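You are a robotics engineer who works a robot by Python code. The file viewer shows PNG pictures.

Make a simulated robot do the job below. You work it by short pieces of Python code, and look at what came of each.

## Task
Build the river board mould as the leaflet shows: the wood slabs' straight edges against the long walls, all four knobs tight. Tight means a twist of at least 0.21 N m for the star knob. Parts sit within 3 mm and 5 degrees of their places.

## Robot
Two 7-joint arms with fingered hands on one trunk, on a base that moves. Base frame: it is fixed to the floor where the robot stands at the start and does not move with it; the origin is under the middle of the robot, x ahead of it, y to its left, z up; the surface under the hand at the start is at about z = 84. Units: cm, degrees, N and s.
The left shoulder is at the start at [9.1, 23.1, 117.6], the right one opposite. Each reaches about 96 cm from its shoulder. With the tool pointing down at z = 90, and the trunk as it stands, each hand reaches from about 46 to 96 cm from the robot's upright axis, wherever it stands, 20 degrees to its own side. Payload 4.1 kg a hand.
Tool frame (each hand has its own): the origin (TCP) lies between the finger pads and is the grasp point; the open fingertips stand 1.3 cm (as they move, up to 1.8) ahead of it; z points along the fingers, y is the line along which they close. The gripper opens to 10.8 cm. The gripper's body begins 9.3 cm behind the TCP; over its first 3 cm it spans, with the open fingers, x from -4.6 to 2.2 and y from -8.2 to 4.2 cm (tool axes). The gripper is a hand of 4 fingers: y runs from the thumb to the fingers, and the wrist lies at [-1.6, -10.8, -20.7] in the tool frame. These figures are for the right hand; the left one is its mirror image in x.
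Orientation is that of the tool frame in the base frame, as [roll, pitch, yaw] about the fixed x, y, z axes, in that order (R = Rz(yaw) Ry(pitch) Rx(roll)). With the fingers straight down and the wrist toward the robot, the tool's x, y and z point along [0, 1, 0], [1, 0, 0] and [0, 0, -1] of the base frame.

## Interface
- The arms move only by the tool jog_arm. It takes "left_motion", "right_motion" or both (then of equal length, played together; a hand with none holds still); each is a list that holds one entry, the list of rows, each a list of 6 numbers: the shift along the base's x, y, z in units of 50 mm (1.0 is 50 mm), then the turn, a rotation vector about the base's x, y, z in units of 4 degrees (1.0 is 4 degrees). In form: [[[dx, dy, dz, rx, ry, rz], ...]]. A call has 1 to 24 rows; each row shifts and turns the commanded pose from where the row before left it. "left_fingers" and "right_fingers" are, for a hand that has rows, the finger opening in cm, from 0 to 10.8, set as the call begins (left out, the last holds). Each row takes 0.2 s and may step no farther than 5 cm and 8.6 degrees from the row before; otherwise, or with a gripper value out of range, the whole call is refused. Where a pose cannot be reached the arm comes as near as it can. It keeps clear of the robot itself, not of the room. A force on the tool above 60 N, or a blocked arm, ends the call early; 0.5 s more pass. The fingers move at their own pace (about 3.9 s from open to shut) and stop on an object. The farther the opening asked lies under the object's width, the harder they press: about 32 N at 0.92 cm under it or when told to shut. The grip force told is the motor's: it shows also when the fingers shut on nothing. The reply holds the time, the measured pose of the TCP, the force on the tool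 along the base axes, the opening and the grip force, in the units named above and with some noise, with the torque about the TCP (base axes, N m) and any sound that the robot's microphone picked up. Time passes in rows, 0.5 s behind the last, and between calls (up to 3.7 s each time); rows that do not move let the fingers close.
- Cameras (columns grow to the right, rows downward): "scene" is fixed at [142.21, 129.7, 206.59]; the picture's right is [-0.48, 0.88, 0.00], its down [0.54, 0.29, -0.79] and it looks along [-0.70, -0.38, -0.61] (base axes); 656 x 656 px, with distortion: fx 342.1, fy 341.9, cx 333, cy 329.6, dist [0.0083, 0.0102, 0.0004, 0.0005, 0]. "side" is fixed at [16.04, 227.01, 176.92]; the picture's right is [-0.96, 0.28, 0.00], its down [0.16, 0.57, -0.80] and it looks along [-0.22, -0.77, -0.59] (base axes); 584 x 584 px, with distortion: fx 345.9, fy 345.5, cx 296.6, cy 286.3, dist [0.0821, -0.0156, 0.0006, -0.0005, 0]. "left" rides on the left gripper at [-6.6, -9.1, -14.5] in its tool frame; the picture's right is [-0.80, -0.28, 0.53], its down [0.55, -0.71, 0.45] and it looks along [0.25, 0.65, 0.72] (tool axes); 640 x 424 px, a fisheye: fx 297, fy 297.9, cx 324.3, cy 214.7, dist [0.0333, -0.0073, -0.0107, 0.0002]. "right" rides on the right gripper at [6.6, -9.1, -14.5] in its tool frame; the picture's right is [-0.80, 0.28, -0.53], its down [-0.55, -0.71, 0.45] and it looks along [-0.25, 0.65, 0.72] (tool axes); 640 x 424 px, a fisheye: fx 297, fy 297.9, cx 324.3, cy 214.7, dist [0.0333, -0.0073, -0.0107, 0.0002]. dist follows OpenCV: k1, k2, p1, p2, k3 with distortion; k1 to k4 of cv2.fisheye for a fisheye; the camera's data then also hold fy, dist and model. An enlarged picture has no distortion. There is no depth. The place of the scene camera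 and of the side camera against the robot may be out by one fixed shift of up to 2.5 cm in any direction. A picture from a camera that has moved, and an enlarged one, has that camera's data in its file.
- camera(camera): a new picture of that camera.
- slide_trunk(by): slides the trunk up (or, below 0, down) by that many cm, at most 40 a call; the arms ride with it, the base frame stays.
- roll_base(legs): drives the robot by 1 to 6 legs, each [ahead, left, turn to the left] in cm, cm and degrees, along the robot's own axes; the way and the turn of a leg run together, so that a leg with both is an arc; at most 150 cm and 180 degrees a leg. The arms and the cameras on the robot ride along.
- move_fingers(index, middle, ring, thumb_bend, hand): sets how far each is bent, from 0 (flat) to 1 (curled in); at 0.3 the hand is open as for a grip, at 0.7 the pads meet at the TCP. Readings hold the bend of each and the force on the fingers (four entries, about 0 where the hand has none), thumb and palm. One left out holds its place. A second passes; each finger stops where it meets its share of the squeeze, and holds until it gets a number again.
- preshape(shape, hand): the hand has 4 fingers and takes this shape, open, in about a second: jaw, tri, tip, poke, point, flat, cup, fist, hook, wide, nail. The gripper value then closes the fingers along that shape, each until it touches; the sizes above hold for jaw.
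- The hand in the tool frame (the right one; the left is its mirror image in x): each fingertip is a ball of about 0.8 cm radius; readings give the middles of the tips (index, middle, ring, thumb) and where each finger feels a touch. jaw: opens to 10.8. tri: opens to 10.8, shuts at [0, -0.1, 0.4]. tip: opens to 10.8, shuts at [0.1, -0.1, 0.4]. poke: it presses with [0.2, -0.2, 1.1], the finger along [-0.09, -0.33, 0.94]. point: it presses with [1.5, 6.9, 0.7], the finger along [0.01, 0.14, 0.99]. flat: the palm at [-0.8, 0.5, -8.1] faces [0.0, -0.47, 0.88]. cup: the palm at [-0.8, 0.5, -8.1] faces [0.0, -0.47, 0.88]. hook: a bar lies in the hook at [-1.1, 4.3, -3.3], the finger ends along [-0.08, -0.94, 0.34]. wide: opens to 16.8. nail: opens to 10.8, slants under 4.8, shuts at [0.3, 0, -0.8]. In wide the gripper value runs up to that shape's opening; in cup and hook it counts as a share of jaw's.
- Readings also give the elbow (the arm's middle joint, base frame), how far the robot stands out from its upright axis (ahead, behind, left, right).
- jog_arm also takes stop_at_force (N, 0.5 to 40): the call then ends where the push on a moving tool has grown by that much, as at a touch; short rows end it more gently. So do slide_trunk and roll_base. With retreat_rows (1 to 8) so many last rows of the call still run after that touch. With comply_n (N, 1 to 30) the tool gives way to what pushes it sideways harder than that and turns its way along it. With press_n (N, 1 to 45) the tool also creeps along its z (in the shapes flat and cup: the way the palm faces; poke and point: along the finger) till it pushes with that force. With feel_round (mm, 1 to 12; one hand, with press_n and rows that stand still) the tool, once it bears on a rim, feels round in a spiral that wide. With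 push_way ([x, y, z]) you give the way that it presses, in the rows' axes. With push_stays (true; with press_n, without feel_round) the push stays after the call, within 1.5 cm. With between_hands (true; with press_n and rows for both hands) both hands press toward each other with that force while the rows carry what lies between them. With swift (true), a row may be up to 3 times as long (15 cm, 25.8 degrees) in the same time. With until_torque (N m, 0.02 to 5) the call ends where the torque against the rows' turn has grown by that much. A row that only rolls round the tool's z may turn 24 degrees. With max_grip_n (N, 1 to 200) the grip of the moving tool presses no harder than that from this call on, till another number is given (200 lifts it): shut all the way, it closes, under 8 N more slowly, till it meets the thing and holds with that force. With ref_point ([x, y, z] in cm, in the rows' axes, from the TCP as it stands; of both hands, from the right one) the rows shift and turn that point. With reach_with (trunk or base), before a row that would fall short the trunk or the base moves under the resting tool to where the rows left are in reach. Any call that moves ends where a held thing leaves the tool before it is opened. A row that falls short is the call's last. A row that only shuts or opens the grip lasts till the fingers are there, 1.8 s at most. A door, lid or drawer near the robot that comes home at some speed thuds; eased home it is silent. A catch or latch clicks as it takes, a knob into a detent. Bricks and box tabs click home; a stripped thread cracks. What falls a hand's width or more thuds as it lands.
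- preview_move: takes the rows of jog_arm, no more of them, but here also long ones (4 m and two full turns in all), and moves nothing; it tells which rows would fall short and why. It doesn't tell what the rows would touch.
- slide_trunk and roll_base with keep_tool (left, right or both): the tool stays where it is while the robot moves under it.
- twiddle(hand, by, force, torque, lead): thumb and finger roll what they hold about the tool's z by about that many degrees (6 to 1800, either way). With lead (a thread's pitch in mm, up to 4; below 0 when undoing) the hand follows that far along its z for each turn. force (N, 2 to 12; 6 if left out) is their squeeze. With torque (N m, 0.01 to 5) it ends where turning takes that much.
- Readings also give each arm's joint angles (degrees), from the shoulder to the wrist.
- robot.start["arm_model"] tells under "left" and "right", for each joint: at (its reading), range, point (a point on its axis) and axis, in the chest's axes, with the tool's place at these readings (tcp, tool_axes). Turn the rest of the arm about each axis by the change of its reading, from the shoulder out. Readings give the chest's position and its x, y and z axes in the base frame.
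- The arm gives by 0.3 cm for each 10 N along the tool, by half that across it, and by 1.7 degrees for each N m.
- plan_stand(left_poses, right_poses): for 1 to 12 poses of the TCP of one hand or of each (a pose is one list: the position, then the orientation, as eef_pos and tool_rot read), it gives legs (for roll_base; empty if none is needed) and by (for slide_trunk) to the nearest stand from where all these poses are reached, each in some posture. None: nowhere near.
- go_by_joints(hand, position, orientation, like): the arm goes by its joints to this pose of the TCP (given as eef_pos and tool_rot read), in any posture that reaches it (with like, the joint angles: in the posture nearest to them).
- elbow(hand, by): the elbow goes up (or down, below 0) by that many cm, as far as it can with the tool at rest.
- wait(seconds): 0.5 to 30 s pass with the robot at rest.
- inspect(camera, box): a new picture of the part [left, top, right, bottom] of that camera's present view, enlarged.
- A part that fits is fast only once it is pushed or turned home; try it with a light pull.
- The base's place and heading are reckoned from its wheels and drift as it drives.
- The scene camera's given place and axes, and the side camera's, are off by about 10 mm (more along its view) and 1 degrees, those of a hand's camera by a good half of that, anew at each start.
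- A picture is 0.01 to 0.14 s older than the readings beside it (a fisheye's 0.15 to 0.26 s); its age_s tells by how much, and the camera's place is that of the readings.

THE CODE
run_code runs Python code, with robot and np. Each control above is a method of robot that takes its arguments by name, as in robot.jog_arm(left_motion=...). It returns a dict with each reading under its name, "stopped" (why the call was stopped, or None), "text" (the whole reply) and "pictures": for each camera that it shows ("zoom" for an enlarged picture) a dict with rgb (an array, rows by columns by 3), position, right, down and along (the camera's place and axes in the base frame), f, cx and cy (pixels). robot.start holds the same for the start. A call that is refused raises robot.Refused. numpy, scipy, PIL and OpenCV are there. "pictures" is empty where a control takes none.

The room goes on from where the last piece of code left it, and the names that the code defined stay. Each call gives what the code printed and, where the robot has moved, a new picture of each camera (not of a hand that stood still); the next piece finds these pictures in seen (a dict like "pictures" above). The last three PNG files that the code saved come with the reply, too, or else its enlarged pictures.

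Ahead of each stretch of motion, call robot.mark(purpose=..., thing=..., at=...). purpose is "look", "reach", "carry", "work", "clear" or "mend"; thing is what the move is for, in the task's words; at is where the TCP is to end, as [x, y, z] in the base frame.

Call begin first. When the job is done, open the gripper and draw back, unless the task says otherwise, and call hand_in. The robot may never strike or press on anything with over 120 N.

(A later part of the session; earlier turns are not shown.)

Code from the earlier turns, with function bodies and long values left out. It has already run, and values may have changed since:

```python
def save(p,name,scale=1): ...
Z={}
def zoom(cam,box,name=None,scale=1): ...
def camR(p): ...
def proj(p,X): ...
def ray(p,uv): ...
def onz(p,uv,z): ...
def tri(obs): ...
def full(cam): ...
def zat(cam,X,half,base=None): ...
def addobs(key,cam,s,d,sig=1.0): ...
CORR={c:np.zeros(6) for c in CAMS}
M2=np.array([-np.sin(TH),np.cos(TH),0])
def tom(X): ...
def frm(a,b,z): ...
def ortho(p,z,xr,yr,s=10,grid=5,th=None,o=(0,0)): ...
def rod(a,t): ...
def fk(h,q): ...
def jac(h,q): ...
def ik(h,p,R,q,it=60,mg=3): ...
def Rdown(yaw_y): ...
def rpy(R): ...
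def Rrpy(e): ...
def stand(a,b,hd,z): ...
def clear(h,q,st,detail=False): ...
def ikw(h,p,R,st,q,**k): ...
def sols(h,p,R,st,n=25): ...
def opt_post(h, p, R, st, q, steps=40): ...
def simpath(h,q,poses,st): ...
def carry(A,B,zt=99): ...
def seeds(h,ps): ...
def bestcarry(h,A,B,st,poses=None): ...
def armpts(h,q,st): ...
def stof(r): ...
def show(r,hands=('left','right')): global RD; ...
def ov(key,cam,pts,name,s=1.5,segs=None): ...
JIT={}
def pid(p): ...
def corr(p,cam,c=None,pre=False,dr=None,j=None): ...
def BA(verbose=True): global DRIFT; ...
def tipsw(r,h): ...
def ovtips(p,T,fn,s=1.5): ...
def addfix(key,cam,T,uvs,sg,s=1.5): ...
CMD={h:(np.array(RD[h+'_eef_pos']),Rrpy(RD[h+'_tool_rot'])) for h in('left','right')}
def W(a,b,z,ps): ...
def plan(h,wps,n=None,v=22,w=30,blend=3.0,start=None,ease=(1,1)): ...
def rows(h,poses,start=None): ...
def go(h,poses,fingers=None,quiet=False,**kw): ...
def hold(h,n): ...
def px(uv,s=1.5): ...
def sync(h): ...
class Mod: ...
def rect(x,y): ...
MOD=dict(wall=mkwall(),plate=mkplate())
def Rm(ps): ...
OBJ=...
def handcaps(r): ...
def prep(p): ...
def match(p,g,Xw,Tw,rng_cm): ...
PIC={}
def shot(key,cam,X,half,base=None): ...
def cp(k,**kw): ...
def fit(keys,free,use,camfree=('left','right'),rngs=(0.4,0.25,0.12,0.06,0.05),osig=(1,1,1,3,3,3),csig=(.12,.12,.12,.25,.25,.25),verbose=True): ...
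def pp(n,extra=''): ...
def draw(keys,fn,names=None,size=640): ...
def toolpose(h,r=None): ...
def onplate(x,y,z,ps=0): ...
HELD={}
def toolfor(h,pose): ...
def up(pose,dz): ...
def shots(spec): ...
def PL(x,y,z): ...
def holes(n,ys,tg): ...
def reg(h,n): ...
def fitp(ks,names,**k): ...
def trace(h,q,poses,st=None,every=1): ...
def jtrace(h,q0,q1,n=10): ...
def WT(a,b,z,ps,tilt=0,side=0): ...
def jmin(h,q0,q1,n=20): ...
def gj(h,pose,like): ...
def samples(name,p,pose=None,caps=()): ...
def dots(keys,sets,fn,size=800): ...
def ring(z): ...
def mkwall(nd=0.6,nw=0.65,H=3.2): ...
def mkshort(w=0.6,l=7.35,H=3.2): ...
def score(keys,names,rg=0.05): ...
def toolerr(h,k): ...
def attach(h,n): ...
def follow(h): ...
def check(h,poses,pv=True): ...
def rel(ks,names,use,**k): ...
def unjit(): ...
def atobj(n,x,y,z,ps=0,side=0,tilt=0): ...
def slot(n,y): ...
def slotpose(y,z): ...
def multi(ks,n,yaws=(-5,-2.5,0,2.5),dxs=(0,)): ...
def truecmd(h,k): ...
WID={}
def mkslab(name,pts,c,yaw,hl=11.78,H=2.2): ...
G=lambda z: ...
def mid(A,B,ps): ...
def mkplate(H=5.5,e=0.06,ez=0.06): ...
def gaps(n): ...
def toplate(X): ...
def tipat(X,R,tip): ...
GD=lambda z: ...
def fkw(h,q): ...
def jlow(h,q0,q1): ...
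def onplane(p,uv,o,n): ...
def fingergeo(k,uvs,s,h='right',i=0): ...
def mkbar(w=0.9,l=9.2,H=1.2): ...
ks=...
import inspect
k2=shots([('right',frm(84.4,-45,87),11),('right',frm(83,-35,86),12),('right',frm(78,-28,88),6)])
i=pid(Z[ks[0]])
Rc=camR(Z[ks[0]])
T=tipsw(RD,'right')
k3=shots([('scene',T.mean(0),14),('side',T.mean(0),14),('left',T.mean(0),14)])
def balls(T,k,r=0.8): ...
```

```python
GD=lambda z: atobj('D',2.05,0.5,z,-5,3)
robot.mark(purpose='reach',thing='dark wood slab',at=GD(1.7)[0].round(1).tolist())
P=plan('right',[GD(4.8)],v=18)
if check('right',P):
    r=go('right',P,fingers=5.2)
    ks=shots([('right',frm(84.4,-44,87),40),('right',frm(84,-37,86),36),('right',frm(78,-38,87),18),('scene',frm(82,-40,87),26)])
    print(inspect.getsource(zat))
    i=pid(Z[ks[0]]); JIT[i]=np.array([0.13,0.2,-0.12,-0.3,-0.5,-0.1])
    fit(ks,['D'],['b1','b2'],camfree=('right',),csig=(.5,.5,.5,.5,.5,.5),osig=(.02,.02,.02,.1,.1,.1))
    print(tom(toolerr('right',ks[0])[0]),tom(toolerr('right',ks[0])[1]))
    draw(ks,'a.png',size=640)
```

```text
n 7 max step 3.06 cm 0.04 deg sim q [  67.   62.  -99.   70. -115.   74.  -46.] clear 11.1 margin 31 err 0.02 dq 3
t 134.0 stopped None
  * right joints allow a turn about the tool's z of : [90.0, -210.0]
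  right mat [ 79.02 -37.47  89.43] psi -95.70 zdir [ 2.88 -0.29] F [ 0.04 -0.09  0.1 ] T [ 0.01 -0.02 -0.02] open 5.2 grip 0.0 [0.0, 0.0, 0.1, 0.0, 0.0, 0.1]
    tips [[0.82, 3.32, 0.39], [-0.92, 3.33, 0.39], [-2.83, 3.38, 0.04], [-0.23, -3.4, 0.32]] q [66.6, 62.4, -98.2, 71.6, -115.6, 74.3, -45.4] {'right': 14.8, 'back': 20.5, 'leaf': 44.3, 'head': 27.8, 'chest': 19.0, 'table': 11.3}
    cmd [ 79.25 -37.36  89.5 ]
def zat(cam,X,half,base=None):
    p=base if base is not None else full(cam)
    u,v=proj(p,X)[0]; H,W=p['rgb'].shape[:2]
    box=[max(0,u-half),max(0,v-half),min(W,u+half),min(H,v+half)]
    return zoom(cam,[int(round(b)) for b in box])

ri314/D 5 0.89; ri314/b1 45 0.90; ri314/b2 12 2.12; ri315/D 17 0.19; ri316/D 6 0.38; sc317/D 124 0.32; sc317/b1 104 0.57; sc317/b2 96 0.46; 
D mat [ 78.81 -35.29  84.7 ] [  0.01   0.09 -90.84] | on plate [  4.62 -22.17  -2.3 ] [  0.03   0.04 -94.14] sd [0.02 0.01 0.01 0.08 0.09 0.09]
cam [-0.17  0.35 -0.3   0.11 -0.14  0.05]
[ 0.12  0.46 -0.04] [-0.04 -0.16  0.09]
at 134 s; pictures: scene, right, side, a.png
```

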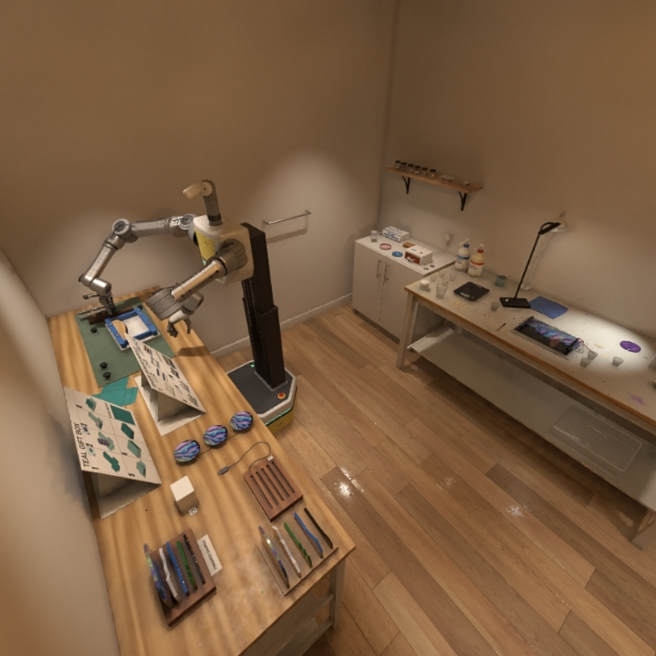

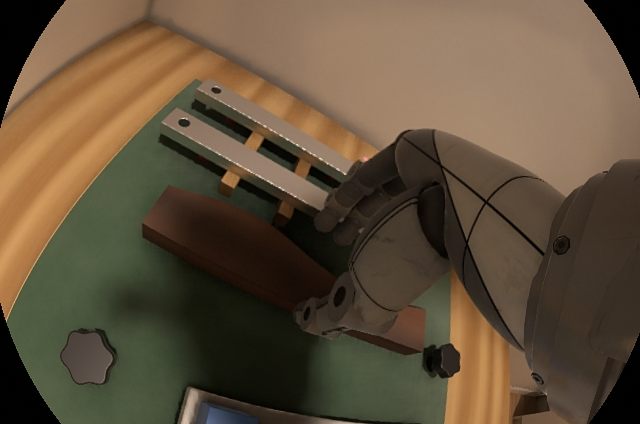

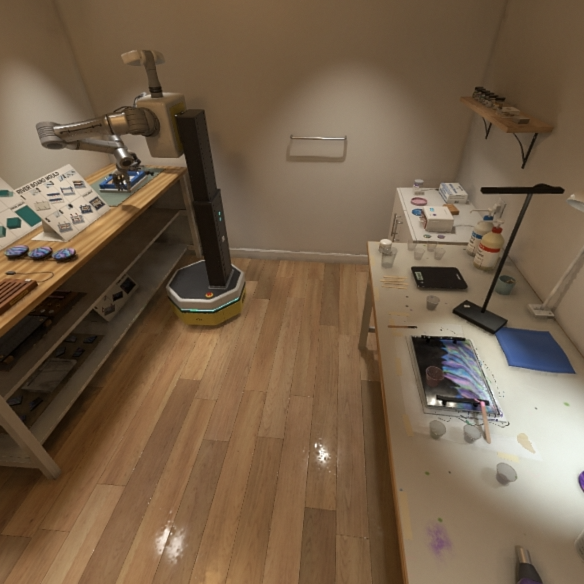

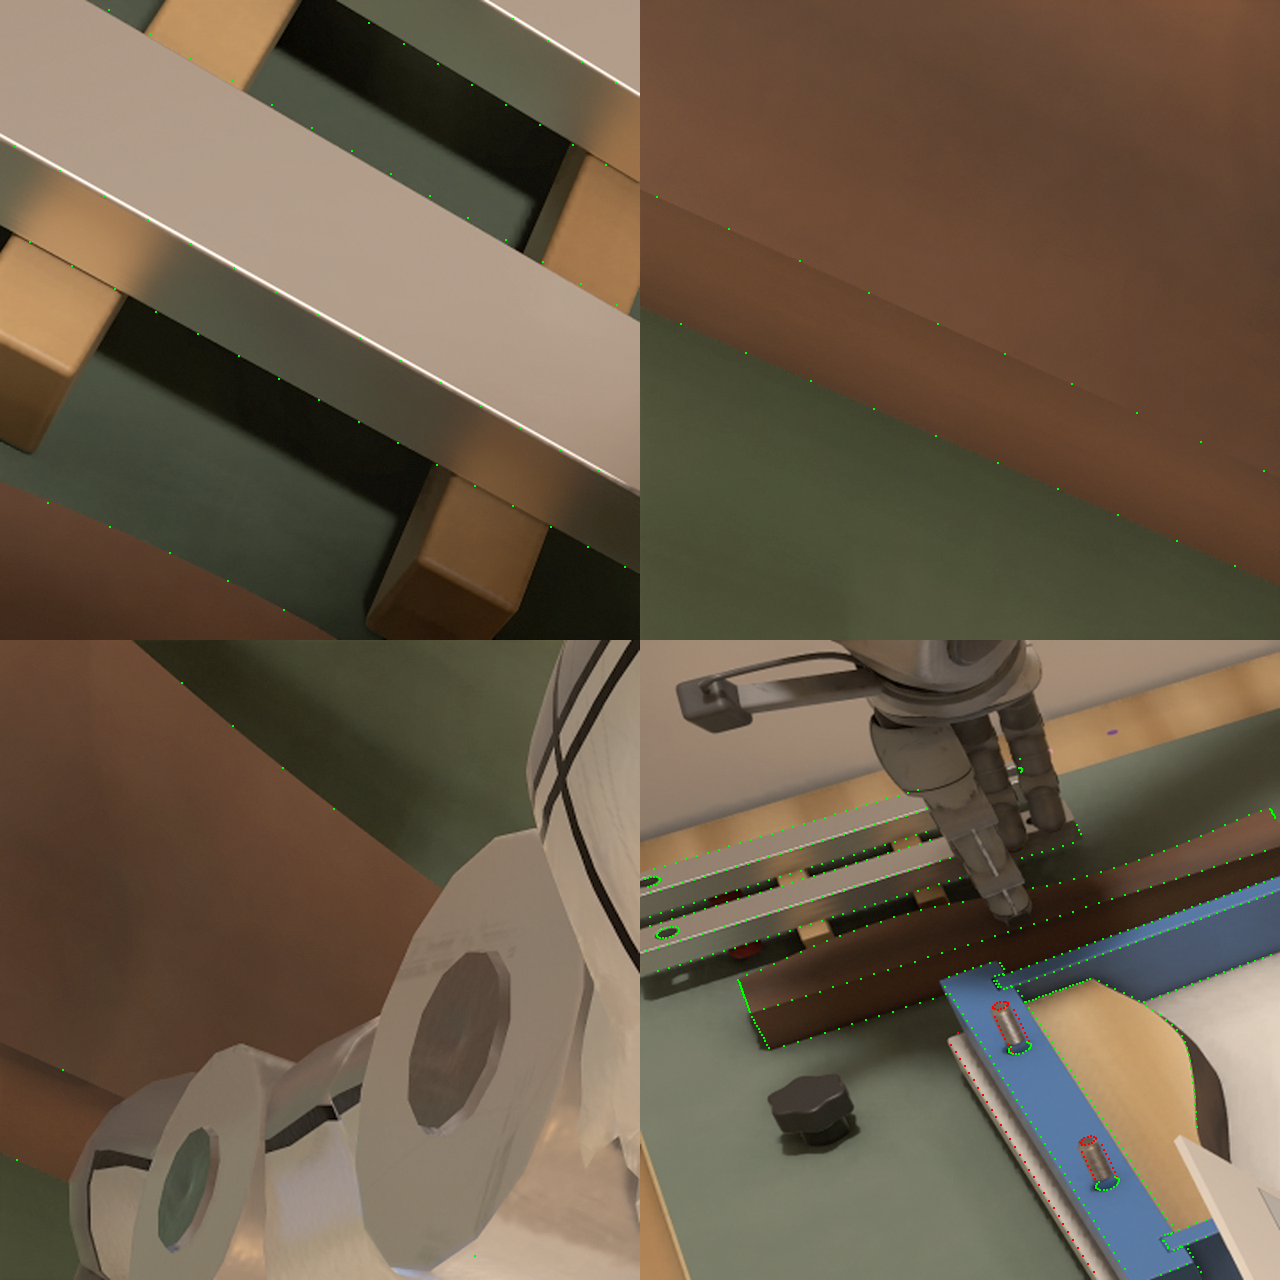

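```python
ks=shots([('right',frm(86,-45,87),85),('right',frm(84,-37,86),100),('right',frm(70,-35,86),60),('right',frm(80,-29,87),60),('scene',frm(80,-38,88),12)])
fit(ks,['D'],['b1','b2','plate','B'],camfree=('right',),csig=(.5,.5,.5,.5,.5,.5),osig=(.02,.02,.02,.1,.1,.1),rngs=(.25,.12,.06,.05))
e=toolerr('right',ks[0]); print(tom(e[0]),tom(e[1]))
draw(ks,'a.png',size=520)
T=tipsw(RD,'right')
dots([ks[1],ks[4]],[balls(T,ks[4]),balls(T+e[0],ks[4])],'t.png')
_,t,R=OBJ['D']; print((T+e[0]-t)@R)
```

```text
ri318/D 29 0.41; ri318/b1 116 0.71; ri318/b2 122 0.38; ri319/D 94 0.17; ri319/b1 46 0.58; ri319/b2 9 0.82; ri320/D 68 0.14; ri320/plate 15 1.55; ri321/plate 7 2.18; ri321/B 19 0.39; sc322/D 90 0.21; sc322/b1 55 0.56; sc322/b2 54 0.34; sc322/plate 42 1.52; sc322/B 45 0.89; 
D mat [ 78.77 -35.3   84.7 ] [  0.01   0.13 -90.87] | on plate [  4.58 -22.18  -2.29] [  0.03   0.08 -94.18] sd [0.01 0.01 0.01 0.07 0.09 0.05]
cam [-0.07  0.28 -0.31 -0.17 -0.1  -0.06]
[0.02 0.47 0.03] [ 0.2  -0.    0.01]
[[ 5.06  0.85  4.42]
 [ 4.92 -0.88  4.33]
 [ 4.81 -2.8   4.58]
 [-1.72  0.37  4.42]]
at 134 s; pictures: a.png, t.png
```

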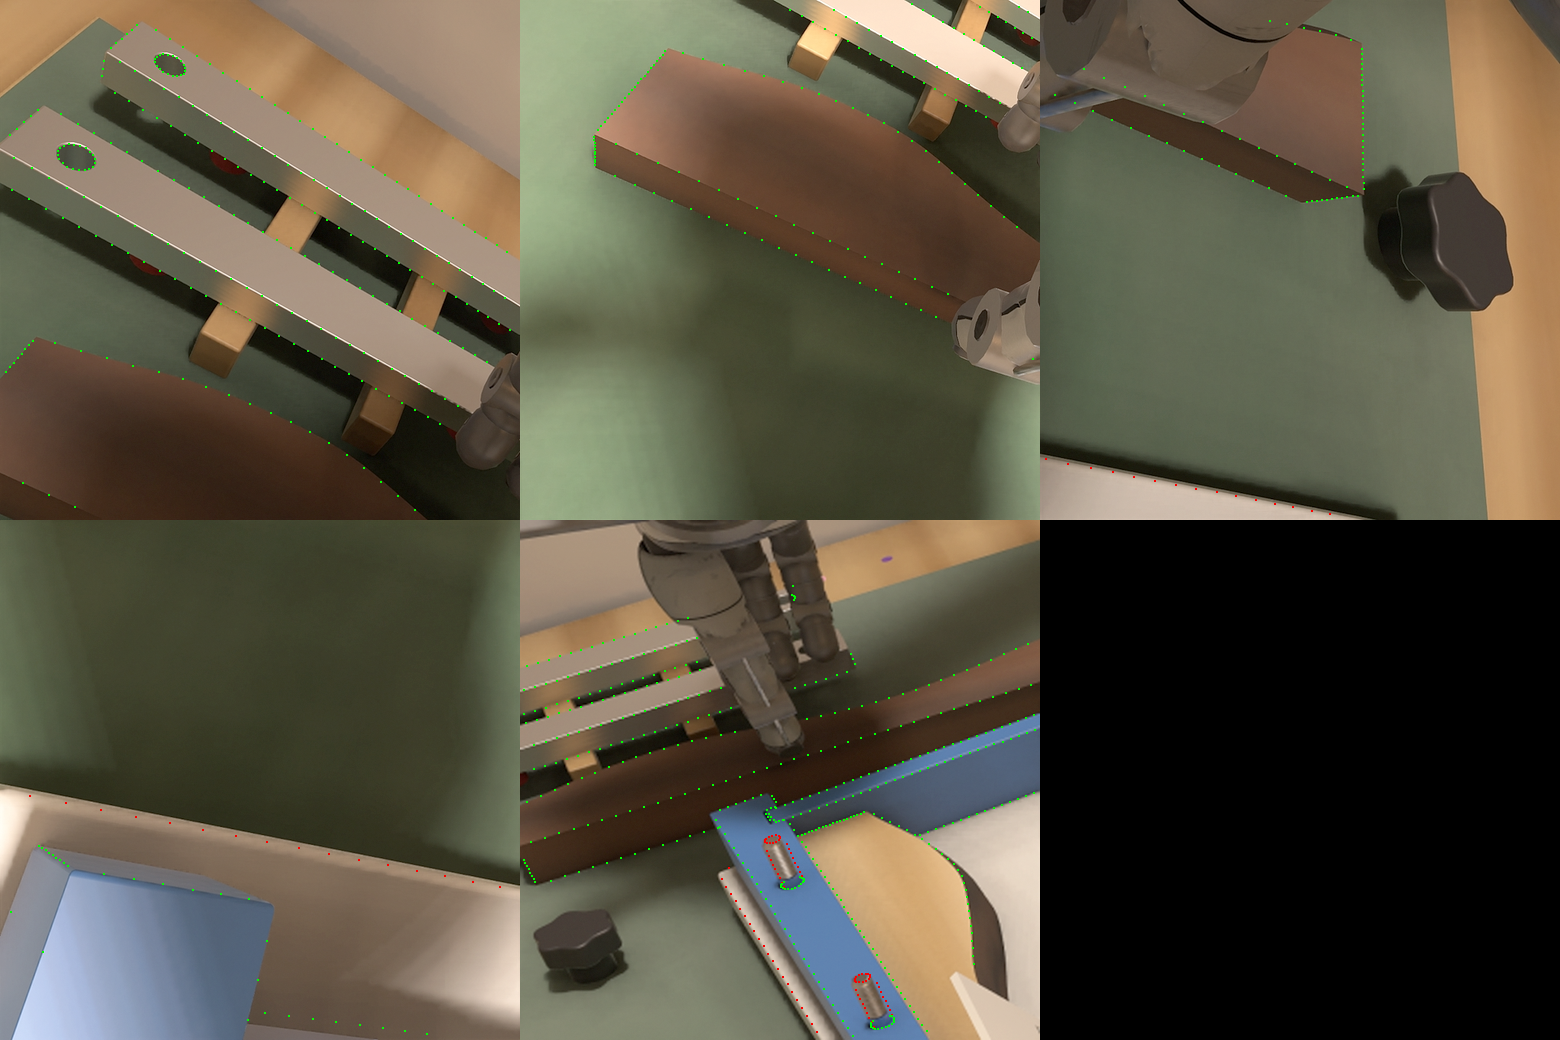

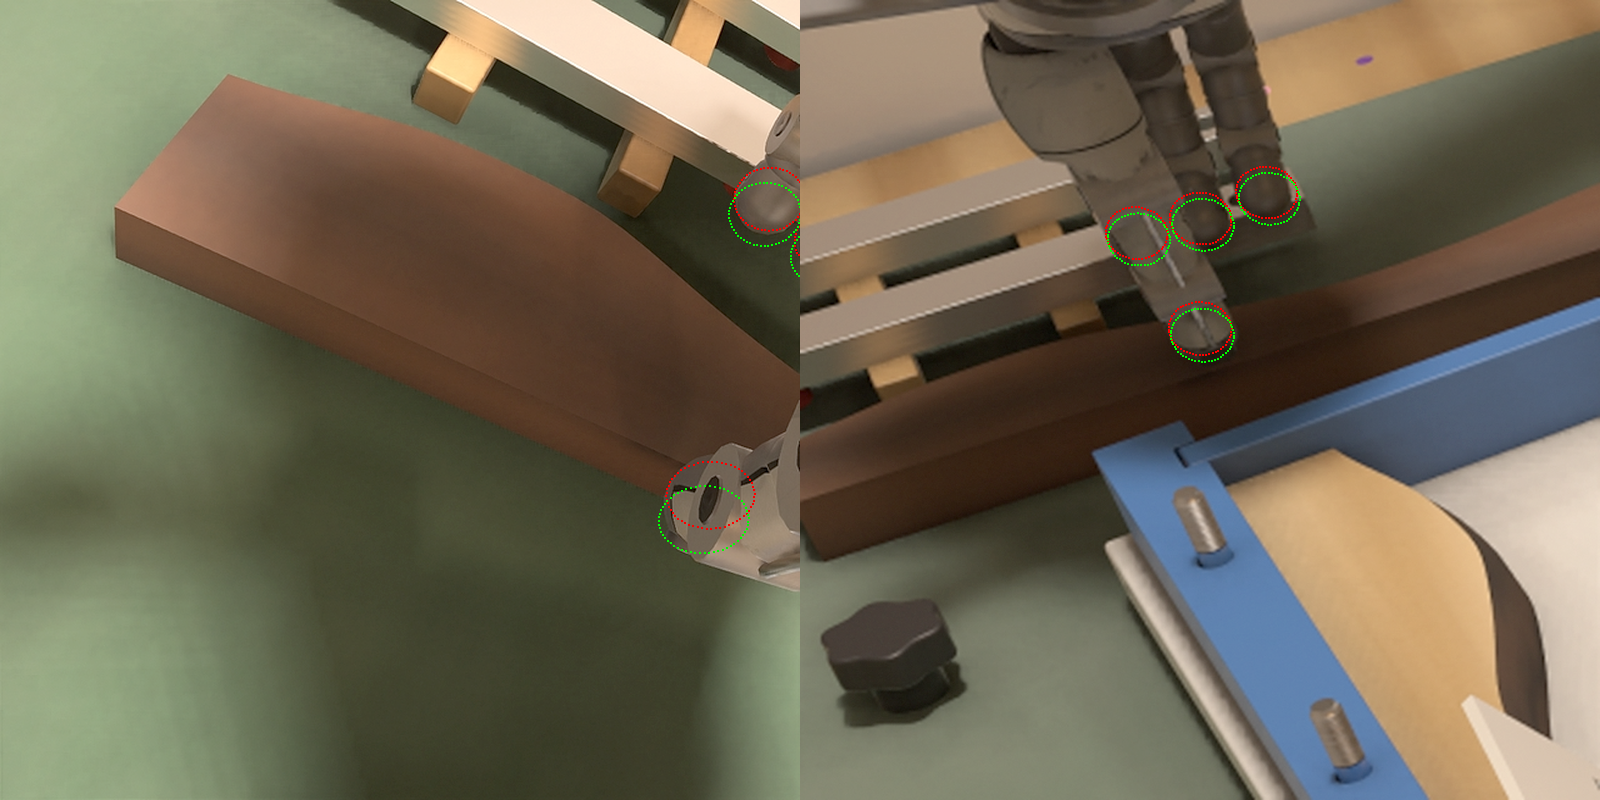

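```python
CMD['right']=(frm(79.05,-37.27,89.45),CMD['right'][1])
GD=lambda z: atobj('D',2.05,0.55,z,-5,3)
P=plan('right',[GD(3.6),GD(1.78)],v=5,blend=0.4)
r=go('right',P,stop_at_force=3)
if not r['stopped']:
    r=go('right',hold('right',1),fingers=0,max_grip_n=18)
    ks=shots([('right',frm(86,-45,87),85),('right',frm(85,-37,86),105),('right',frm(70,-35,86),60),('scene',frm(80,-38,87),24)])
    i=pid(Z[ks[0]]); JIT[i]=np.array([-0.07,0.25,-0.25,-0.1,-0.1,0])
    fit(ks,['D'],['b1','b2'],camfree=('right',),csig=(.4,.4,.4,.4,.4,.4))
    e=toolerr('right',ks[0]); print(tom(e[0]),tom(e[1]))
    draw(ks,'a.png',size=640)
```

```text
t 135.8 stopped None
  * right joints allow a turn about the tool's z of : [70.0, -190.0]
  right mat [ 79.53 -37.78  86.49] psi -95.80 zdir [ 2.88 -0.29] F [-0.21 -0.52  0.3 ] T [ 0.03  0.01 -0.03] open 5.21 grip 0.0 [0.0, 0.2, 0.0, 0.0, 0.1, 0.0]
    tips [[0.82, 3.32, 0.39], [-0.88, 3.41, 0.4], [-2.83, 3.38, 0.04], [-0.23, -3.4, 0.32]] q [64.2, 59.3, -98.1, 66.6, -116.0, 71.8, -46.0] {'right': 15.9, 'back': 20.1, 'leaf': 44.5, 'head': 27.9, 'chest': 18.5, 'table': 8.4}
    cmd [ 79.29 -37.36  86.48]
t 137.6 stopped None
  * left_mean force : [-0.09, 0.12, 0.08]
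  * right_mean force : [-0.27, 0.12, 0.22]
  * right_touch : [[0.91, 1.95, 0.49], [-0.95, 1.7, 0.54], [-2.7, 1.41, 0.31], [-0.23, -2.42, 0.37]]
  * right joints allow a turn about the tool's z of : [70.0, -190.0]
  right mat [ 79.4  -37.82  86.54] psi -95.81 zdir [ 2.87 -0.39] F [-0.39  0.16  1.4 ] T [-0.03 -0.02  0.05] open 3.49 grip 18.2 [9.2, 4.9, 2.6, 0.0, 17.6, 0.1]
    tips [[0.95, 2.38, 0.47], [-0.96, 2.22, 0.41], [-2.83, 1.87, 0.04], [-0.23, -2.98, 0.34]] q [64.2, 59.3, -98.1, 66.6, -116.1, 71.9, -46.0] {'right': 15.9, 'back': 20.1, 'leaf': 44.5, 'head': 27.9, 'chest': 18.5, 'table': 8.4}
    cmd [ 79.29 -37.36  86.48]
ri323/D 16 0.67; ri323/b1 28 1.60; ri323/b2 121 0.17; ri324/D 86 0.10; ri324/b1 24 1.09; ri324/b2 11 0.81; ri325/D 67 0.08; sc326/D 144 0.35; sc326/b1 46 1.08; sc326/b2 52 0.37; 
D mat [ 78.84 -35.03  84.81] [ -0.11   0.33 -90.89] | on plate [  4.67 -21.91  -2.19] [ -0.09   0.29 -94.2 ] sd [0.05 0.01 0.04 0.13 0.2  0.1 ]
cam [-0.3   0.27 -0.37 -0.23  0.39 -0.07]
[0.09 0.53 0.03] [ 0.04  0.38 -0.25]
at 138 s; pictures: scene, right, side, a.png
```

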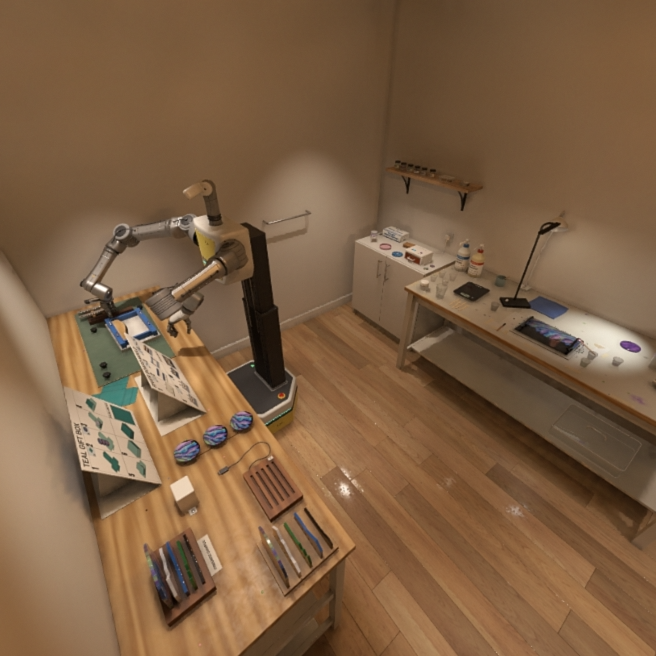

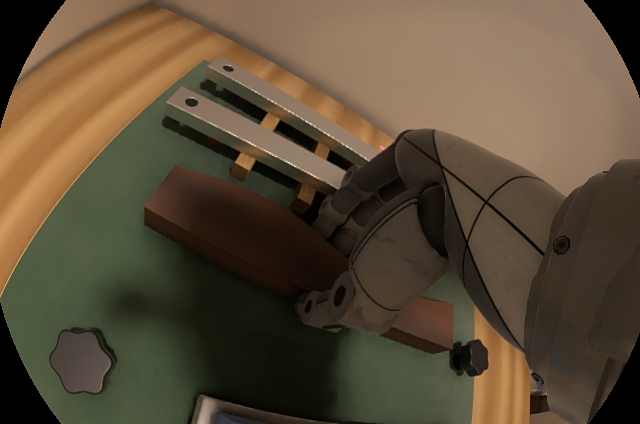

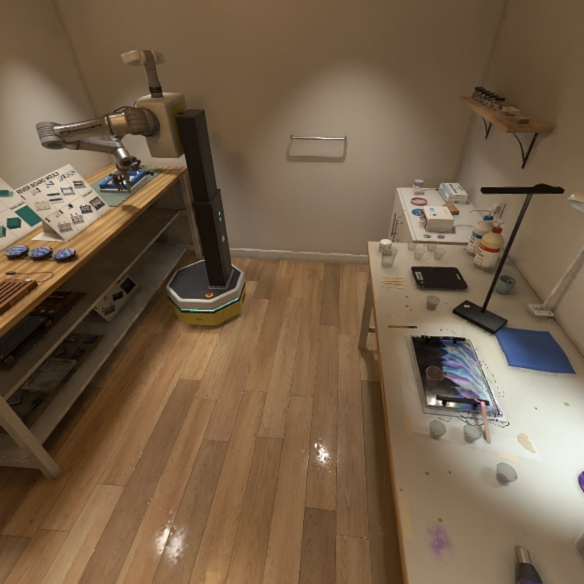

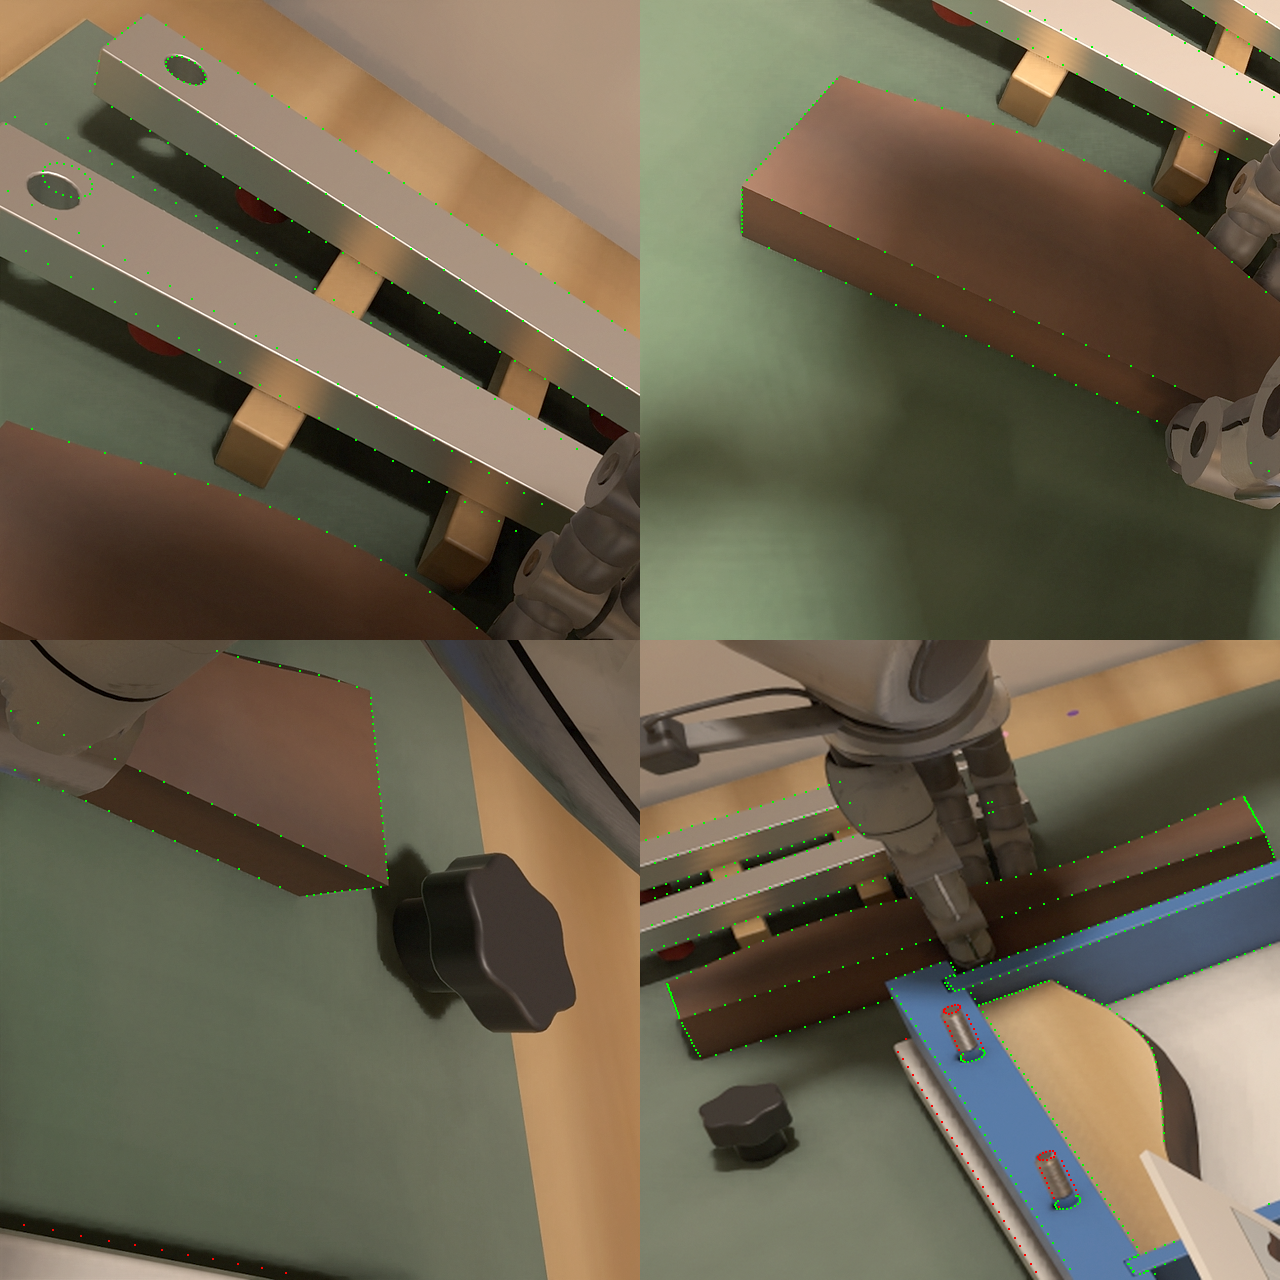

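```python
OBJ['b1'][2]=Rm(-87.8)
fit(ks,['D','b1'],['b2'],camfree=('right',),csig=(.4,.4,.4,.4,.4,.4),osig={'D':(1,1,.1,1,2,3),'b1':(.3,.1,.02,.1,.1,3)})
e=toolerr('right',ks[0]); print(tom(e[0]),tom(e[1]))
draw(ks,'a.png',size=520)
CMD['right']=(frm(79.45,-37.5,86.52),CMD['right'][1])
attach('right','D'); print(HELD['right'][1])
for y in np.arange(-11,11.1,1): print(y,'D %.2f L %.2f  L top edge x %.2f'%(WID['D'](y),WID['L'](-y),6.88-WID['L'](-y)))
T=np.array(RD['right_fingertips']); B=toolfor('right',onplate(-4.1,0,0)); print(toplate(B[0]+T@B[1].T))
A=CMD['right']; Bh=toolfor('right',onplate(-4.1,0,3.9))
P=plan('right',[up(A,10.5),up(Bh,3.6),Bh],v=20,w=34,blend=2.5)
check('right',P)
n,t,Ro=HELD['right']
for p,R in P:
    C=np.array([[0,-11.8,0],[0,11.8,0],[5.5,11.8,0],[4.5,-11.8,0]]); X=toplate(p+(t+C@Ro.T)@R.T); print(X.round(1).tolist())
```

```text
ri323/D 16 0.73; ri323/b1 101 0.20; ri323/b2 121 0.13; ri324/D 86 0.09; ri324/b1 49 0.25; ri324/b2 11 0.66; ri325/D 68 0.08; sc326/D 144 0.33; sc326/b1 59 0.82; sc326/b2 52 0.37; 
D mat [ 78.85 -35.    84.82] [ -0.13   0.32 -90.92] | on plate [  4.67 -21.88  -2.18] [ -0.11   0.27 -94.23] sd [0.06 0.01 0.04 0.12 0.2  0.11]
b1 mat [ 84.43 -44.06  86.26] [  0.    -0.02 -87.05] | on plate [  9.73 -31.24  -0.73] [  0.02  -0.07 -90.36] sd [0.03 0.02 0.02 0.1  0.09 0.15]
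cam [-0.31  0.27 -0.39 -0.24  0.43 -0.05]
[0.09 0.55 0.05] [ 0.02  0.41 -0.28]
[-0.95 -2.42  1.65]
-11.0 D 3.89 L 3.30  L top edge x 3.58
-10.0 D 3.69 L 3.63  L top edge x 3.25
-9.0 D 3.45 L 3.94  L top edge x 2.94
-8.0 D 3.23 L 4.20  L top edge x 2.68
-7.0 D 3.04 L 4.41  L top edge x 2.47
-6.0 D 2.92 L 4.58  L top edge x 2.30
-5.0 D 2.84 L 4.70  L top edge x 2.18
-4.0 D 2.84 L 4.71  L top edge x 2.17
-3.0 D 2.91 L 4.59  L top edge x 2.29
-2.0 D 3.07 L 4.40  L top edge x 2.48
-1.0 D 3.27 L 4.18  L top edge x 2.70
0.0 D 3.52 L 3.94  L top edge x 2.94
1.0 D 3.80 L 3.69  L top edge x 3.19
2.0 D 4.09 L 3.43  L top edge x 3.45
3.0 D 4.35 L 3.17  L top edge x 3.71
4.0 D 4.54 L 2.95  L top edge x 3.93
5.0 D 4.62 L 2.82  L top edge x 4.06
6.0 D 4.61 L 2.73  L top edge x 4.15
7.0 D 4.52 L 2.69  L top edge x 4.19
8.0 D 4.36 L 2.77  L top edge x 4.11
9.0 D 4.12 L 2.97  L top edge x 3.91
10.0 D 3.85 L 3.23  L top edge x 3.65
11.0 D 3.59 L 3.47  L top edge x 3.41
[[ 0.84  1.41  1.31]
 [ 0.51 -0.48  1.26]
 [ 0.   -2.33  1.53]
 [-4.61  0.69  1.35]]
n 21 max step 3.82 cm 6.78 deg sim q [  75.   66. -106.  117. -154.   51.  -75.] clear 8.3 margin 10 err 0.02 dq 5
[[-7.1, -21.0, -2.0], [16.4, -22.8, -2.0], [16.0, -28.2, -2.1], [-7.4, -25.5, -2.0]]
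[[-7.1, -21.0, -0.7], [16.4, -22.8, -0.8], [16.0, -28.2, -0.8], [-7.4, -25.5, -0.7]]
[[-7.1, -21.0, 3.1], [16.4, -22.7, 3.1], [16.0, -28.2, 3.0], [-7.4, -25.5, 3.1]]
[[-7.1, -21.0, 6.9], [16.4, -22.6, 6.9], [16.0, -28.1, 6.9], [-7.4, -25.5, 6.9]]
[[-7.7, -20.8, 8.3], [15.9, -20.6, 8.3], [16.0, -26.1, 8.2], [-7.6, -25.3, 8.3]]
[[-8.3, -20.5, 8.2], [15.1, -17.5, 8.2], [15.8, -23.0, 8.2], [-7.8, -24.9, 8.2]]
[[-8.8, -20.2, 8.2], [14.1, -14.5, 8.2], [15.4, -19.8, 8.1], [-7.8, -24.5, 8.2]]
[[-9.2, -19.8, 8.1], [12.9, -11.5, 8.1], [14.8, -16.6, 8.1], [-7.6, -24.1, 8.1]]
[[-9.3, -19.5, 8.1], [11.6, -8.6, 8.0], [14.1, -13.5, 8.0], [-7.2, -23.5, 8.0]]
[[-9.3, -19.1, 8.0], [10.2, -5.8, 8.0], [13.3, -10.4, 8.0], [-6.8, -22.8, 8.0]]
[[-9.1, -18.7, 7.9], [8.7, -3.2, 7.9], [12.3, -7.3, 7.9], [-6.2, -22.1, 7.9]]
[[-8.8, -18.1, 7.9], [7.0, -0.6, 7.9], [11.1, -4.3, 7.9], [-5.5, -21.1, 7.9]]
[[-8.3, -17.5, 7.8], [5.3, 1.8, 7.8], [9.8, -1.4, 7.8], [-4.6, -20.1, 7.8]]
[[-7.7, -16.7, 7.7], [3.6, 4.0, 7.8], [8.4, 1.4, 7.7], [-3.8, -18.8, 7.7]]
[[-7.0, -15.8, 7.7], [1.8, 6.1, 7.7], [6.9, 4.1, 7.7], [-2.8, -17.5, 7.7]]
[[-6.2, -14.7, 7.6], [-0.0, 8.1, 7.6], [5.3, 6.6, 7.6], [-1.8, -15.9, 7.6]]
[[-5.3, -13.5, 7.6], [-1.9, 9.9, 7.6], [3.6, 9.1, 7.6], [-0.8, -14.1, 7.6]]
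[[-4.4, -12.2, 7.2], [-3.6, 11.4, 7.2], [1.9, 11.2, 7.2], [0.1, -12.4, 7.2]]
[[-4.1, -11.8, 5.0], [-4.1, 11.8, 5.0], [1.4, 11.8, 5.0], [0.4, -11.8, 5.0]]
[[-4.1, -11.8, 4.0], [-4.1, 11.8, 4.0], [1.4, 11.8, 4.0], [0.4, -11.8, 4.0]]
[[-4.1, -11.8, 3.9], [-4.1, 11.8, 3.9], [1.4, 11.8, 3.9], [0.4, -11.8, 3.9]]
at 138 s; pictures: scene, side, a.png
```

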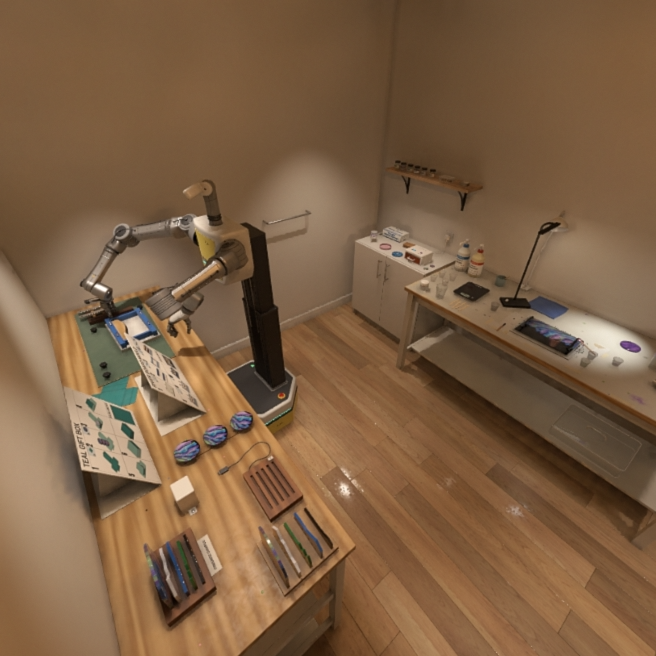

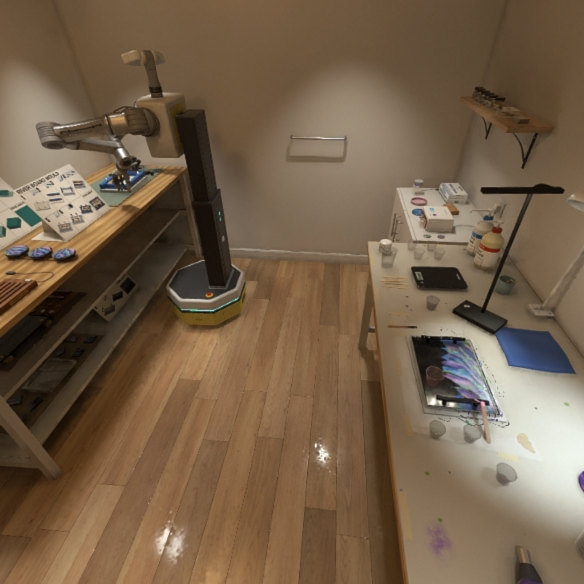

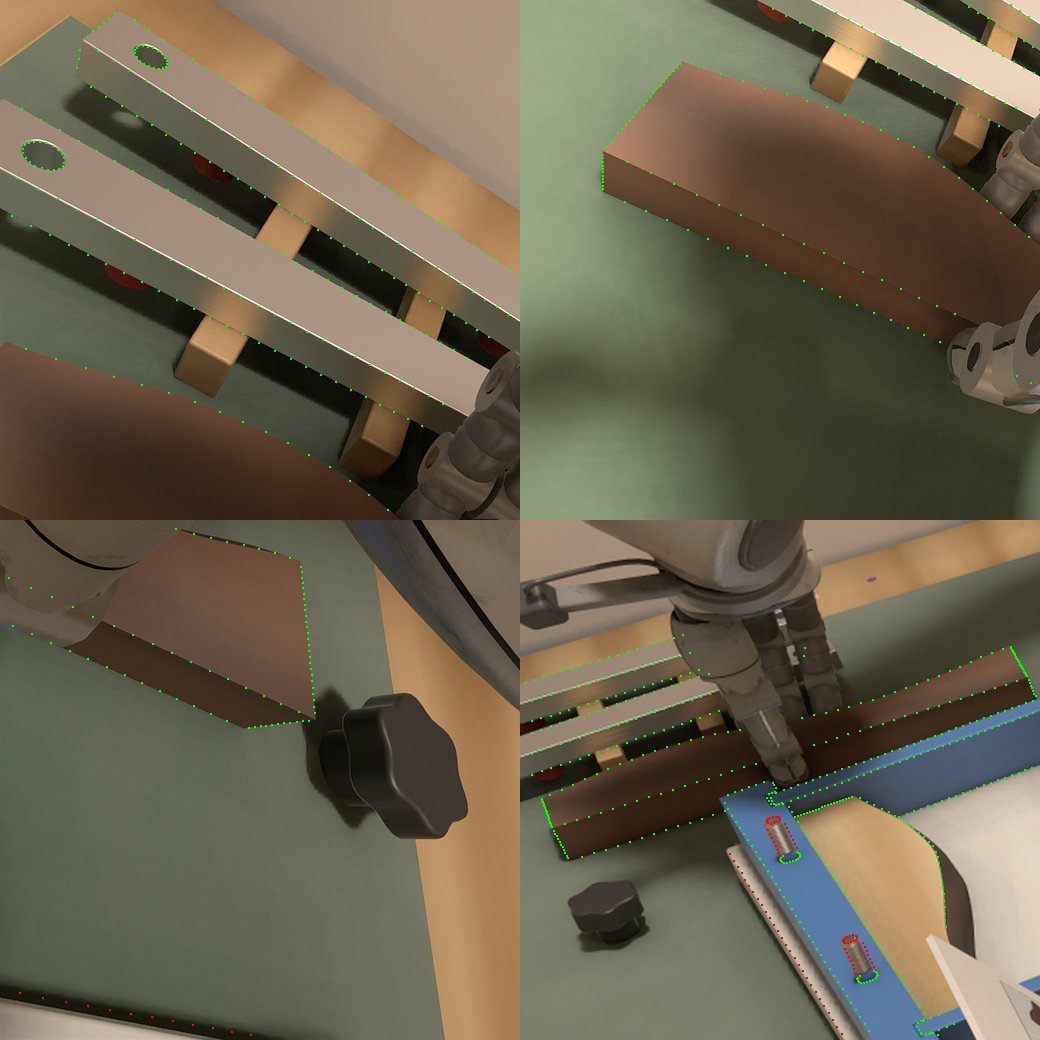

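```python
robot.mark(purpose='carry',thing='dark wood slab',at=B[0].round(1).tolist())
Bh=toolfor('right',onplate(-4.2,0,4.1))
P=plan('right',[up(A,10.5),up(Bh,3.6),Bh],v=20,w=34,blend=2.5,n=23)
r=go('right',P); follow('right')
def shotsD():
    return shots([('right',PL(-2,9,3),75),('right',PL(-3,-11,3),60),('right',PL(6,8,3),70),('left',PL(-3,10,3),60),('left',PL(-2,0,4),90),('scene',PL(0,0,3),27)])
ks=shotsD()
draw(ks,'a.png',size=520)
```

```text
t 142.7 stopped None
  * right_touch : [[1.01, 1.72, 0.63], [-0.89, 1.53, 0.52], [-2.69, 1.23, 0.17], [-0.17, -2.26, 0.34]]
  * right joints allow a turn about the tool's z of : [310.0, -110.0]
  right mat [ 71.17 -12.96  92.76] psi -2.02 zdir [0.51 3.18] F [-0.1  0.5 -2. ] T [ 0.01 -0.01 -0.01] open 3.17 grip 17.8 [7.0, 3.9, 2.6, 0.0, 14.1, 0.1]
    tips [[0.9, 2.18, 0.42], [-0.86, 2.02, 0.39], [-2.67, 1.73, 0.0], [-0.25, -2.77, 0.23]] q [74.7, 66.7, -105.4, 118.5, -154.1, 52.3, -74.6] {'right': 14.0, 'back': 32.1, 'leaf': 31.1, 'head': 27.0, 'chest': 19.3, 'table': 14.5}
    cmd [ 71.17 -12.89  92.83]
at 143 s; pictures: scene, right, side, a.png
```

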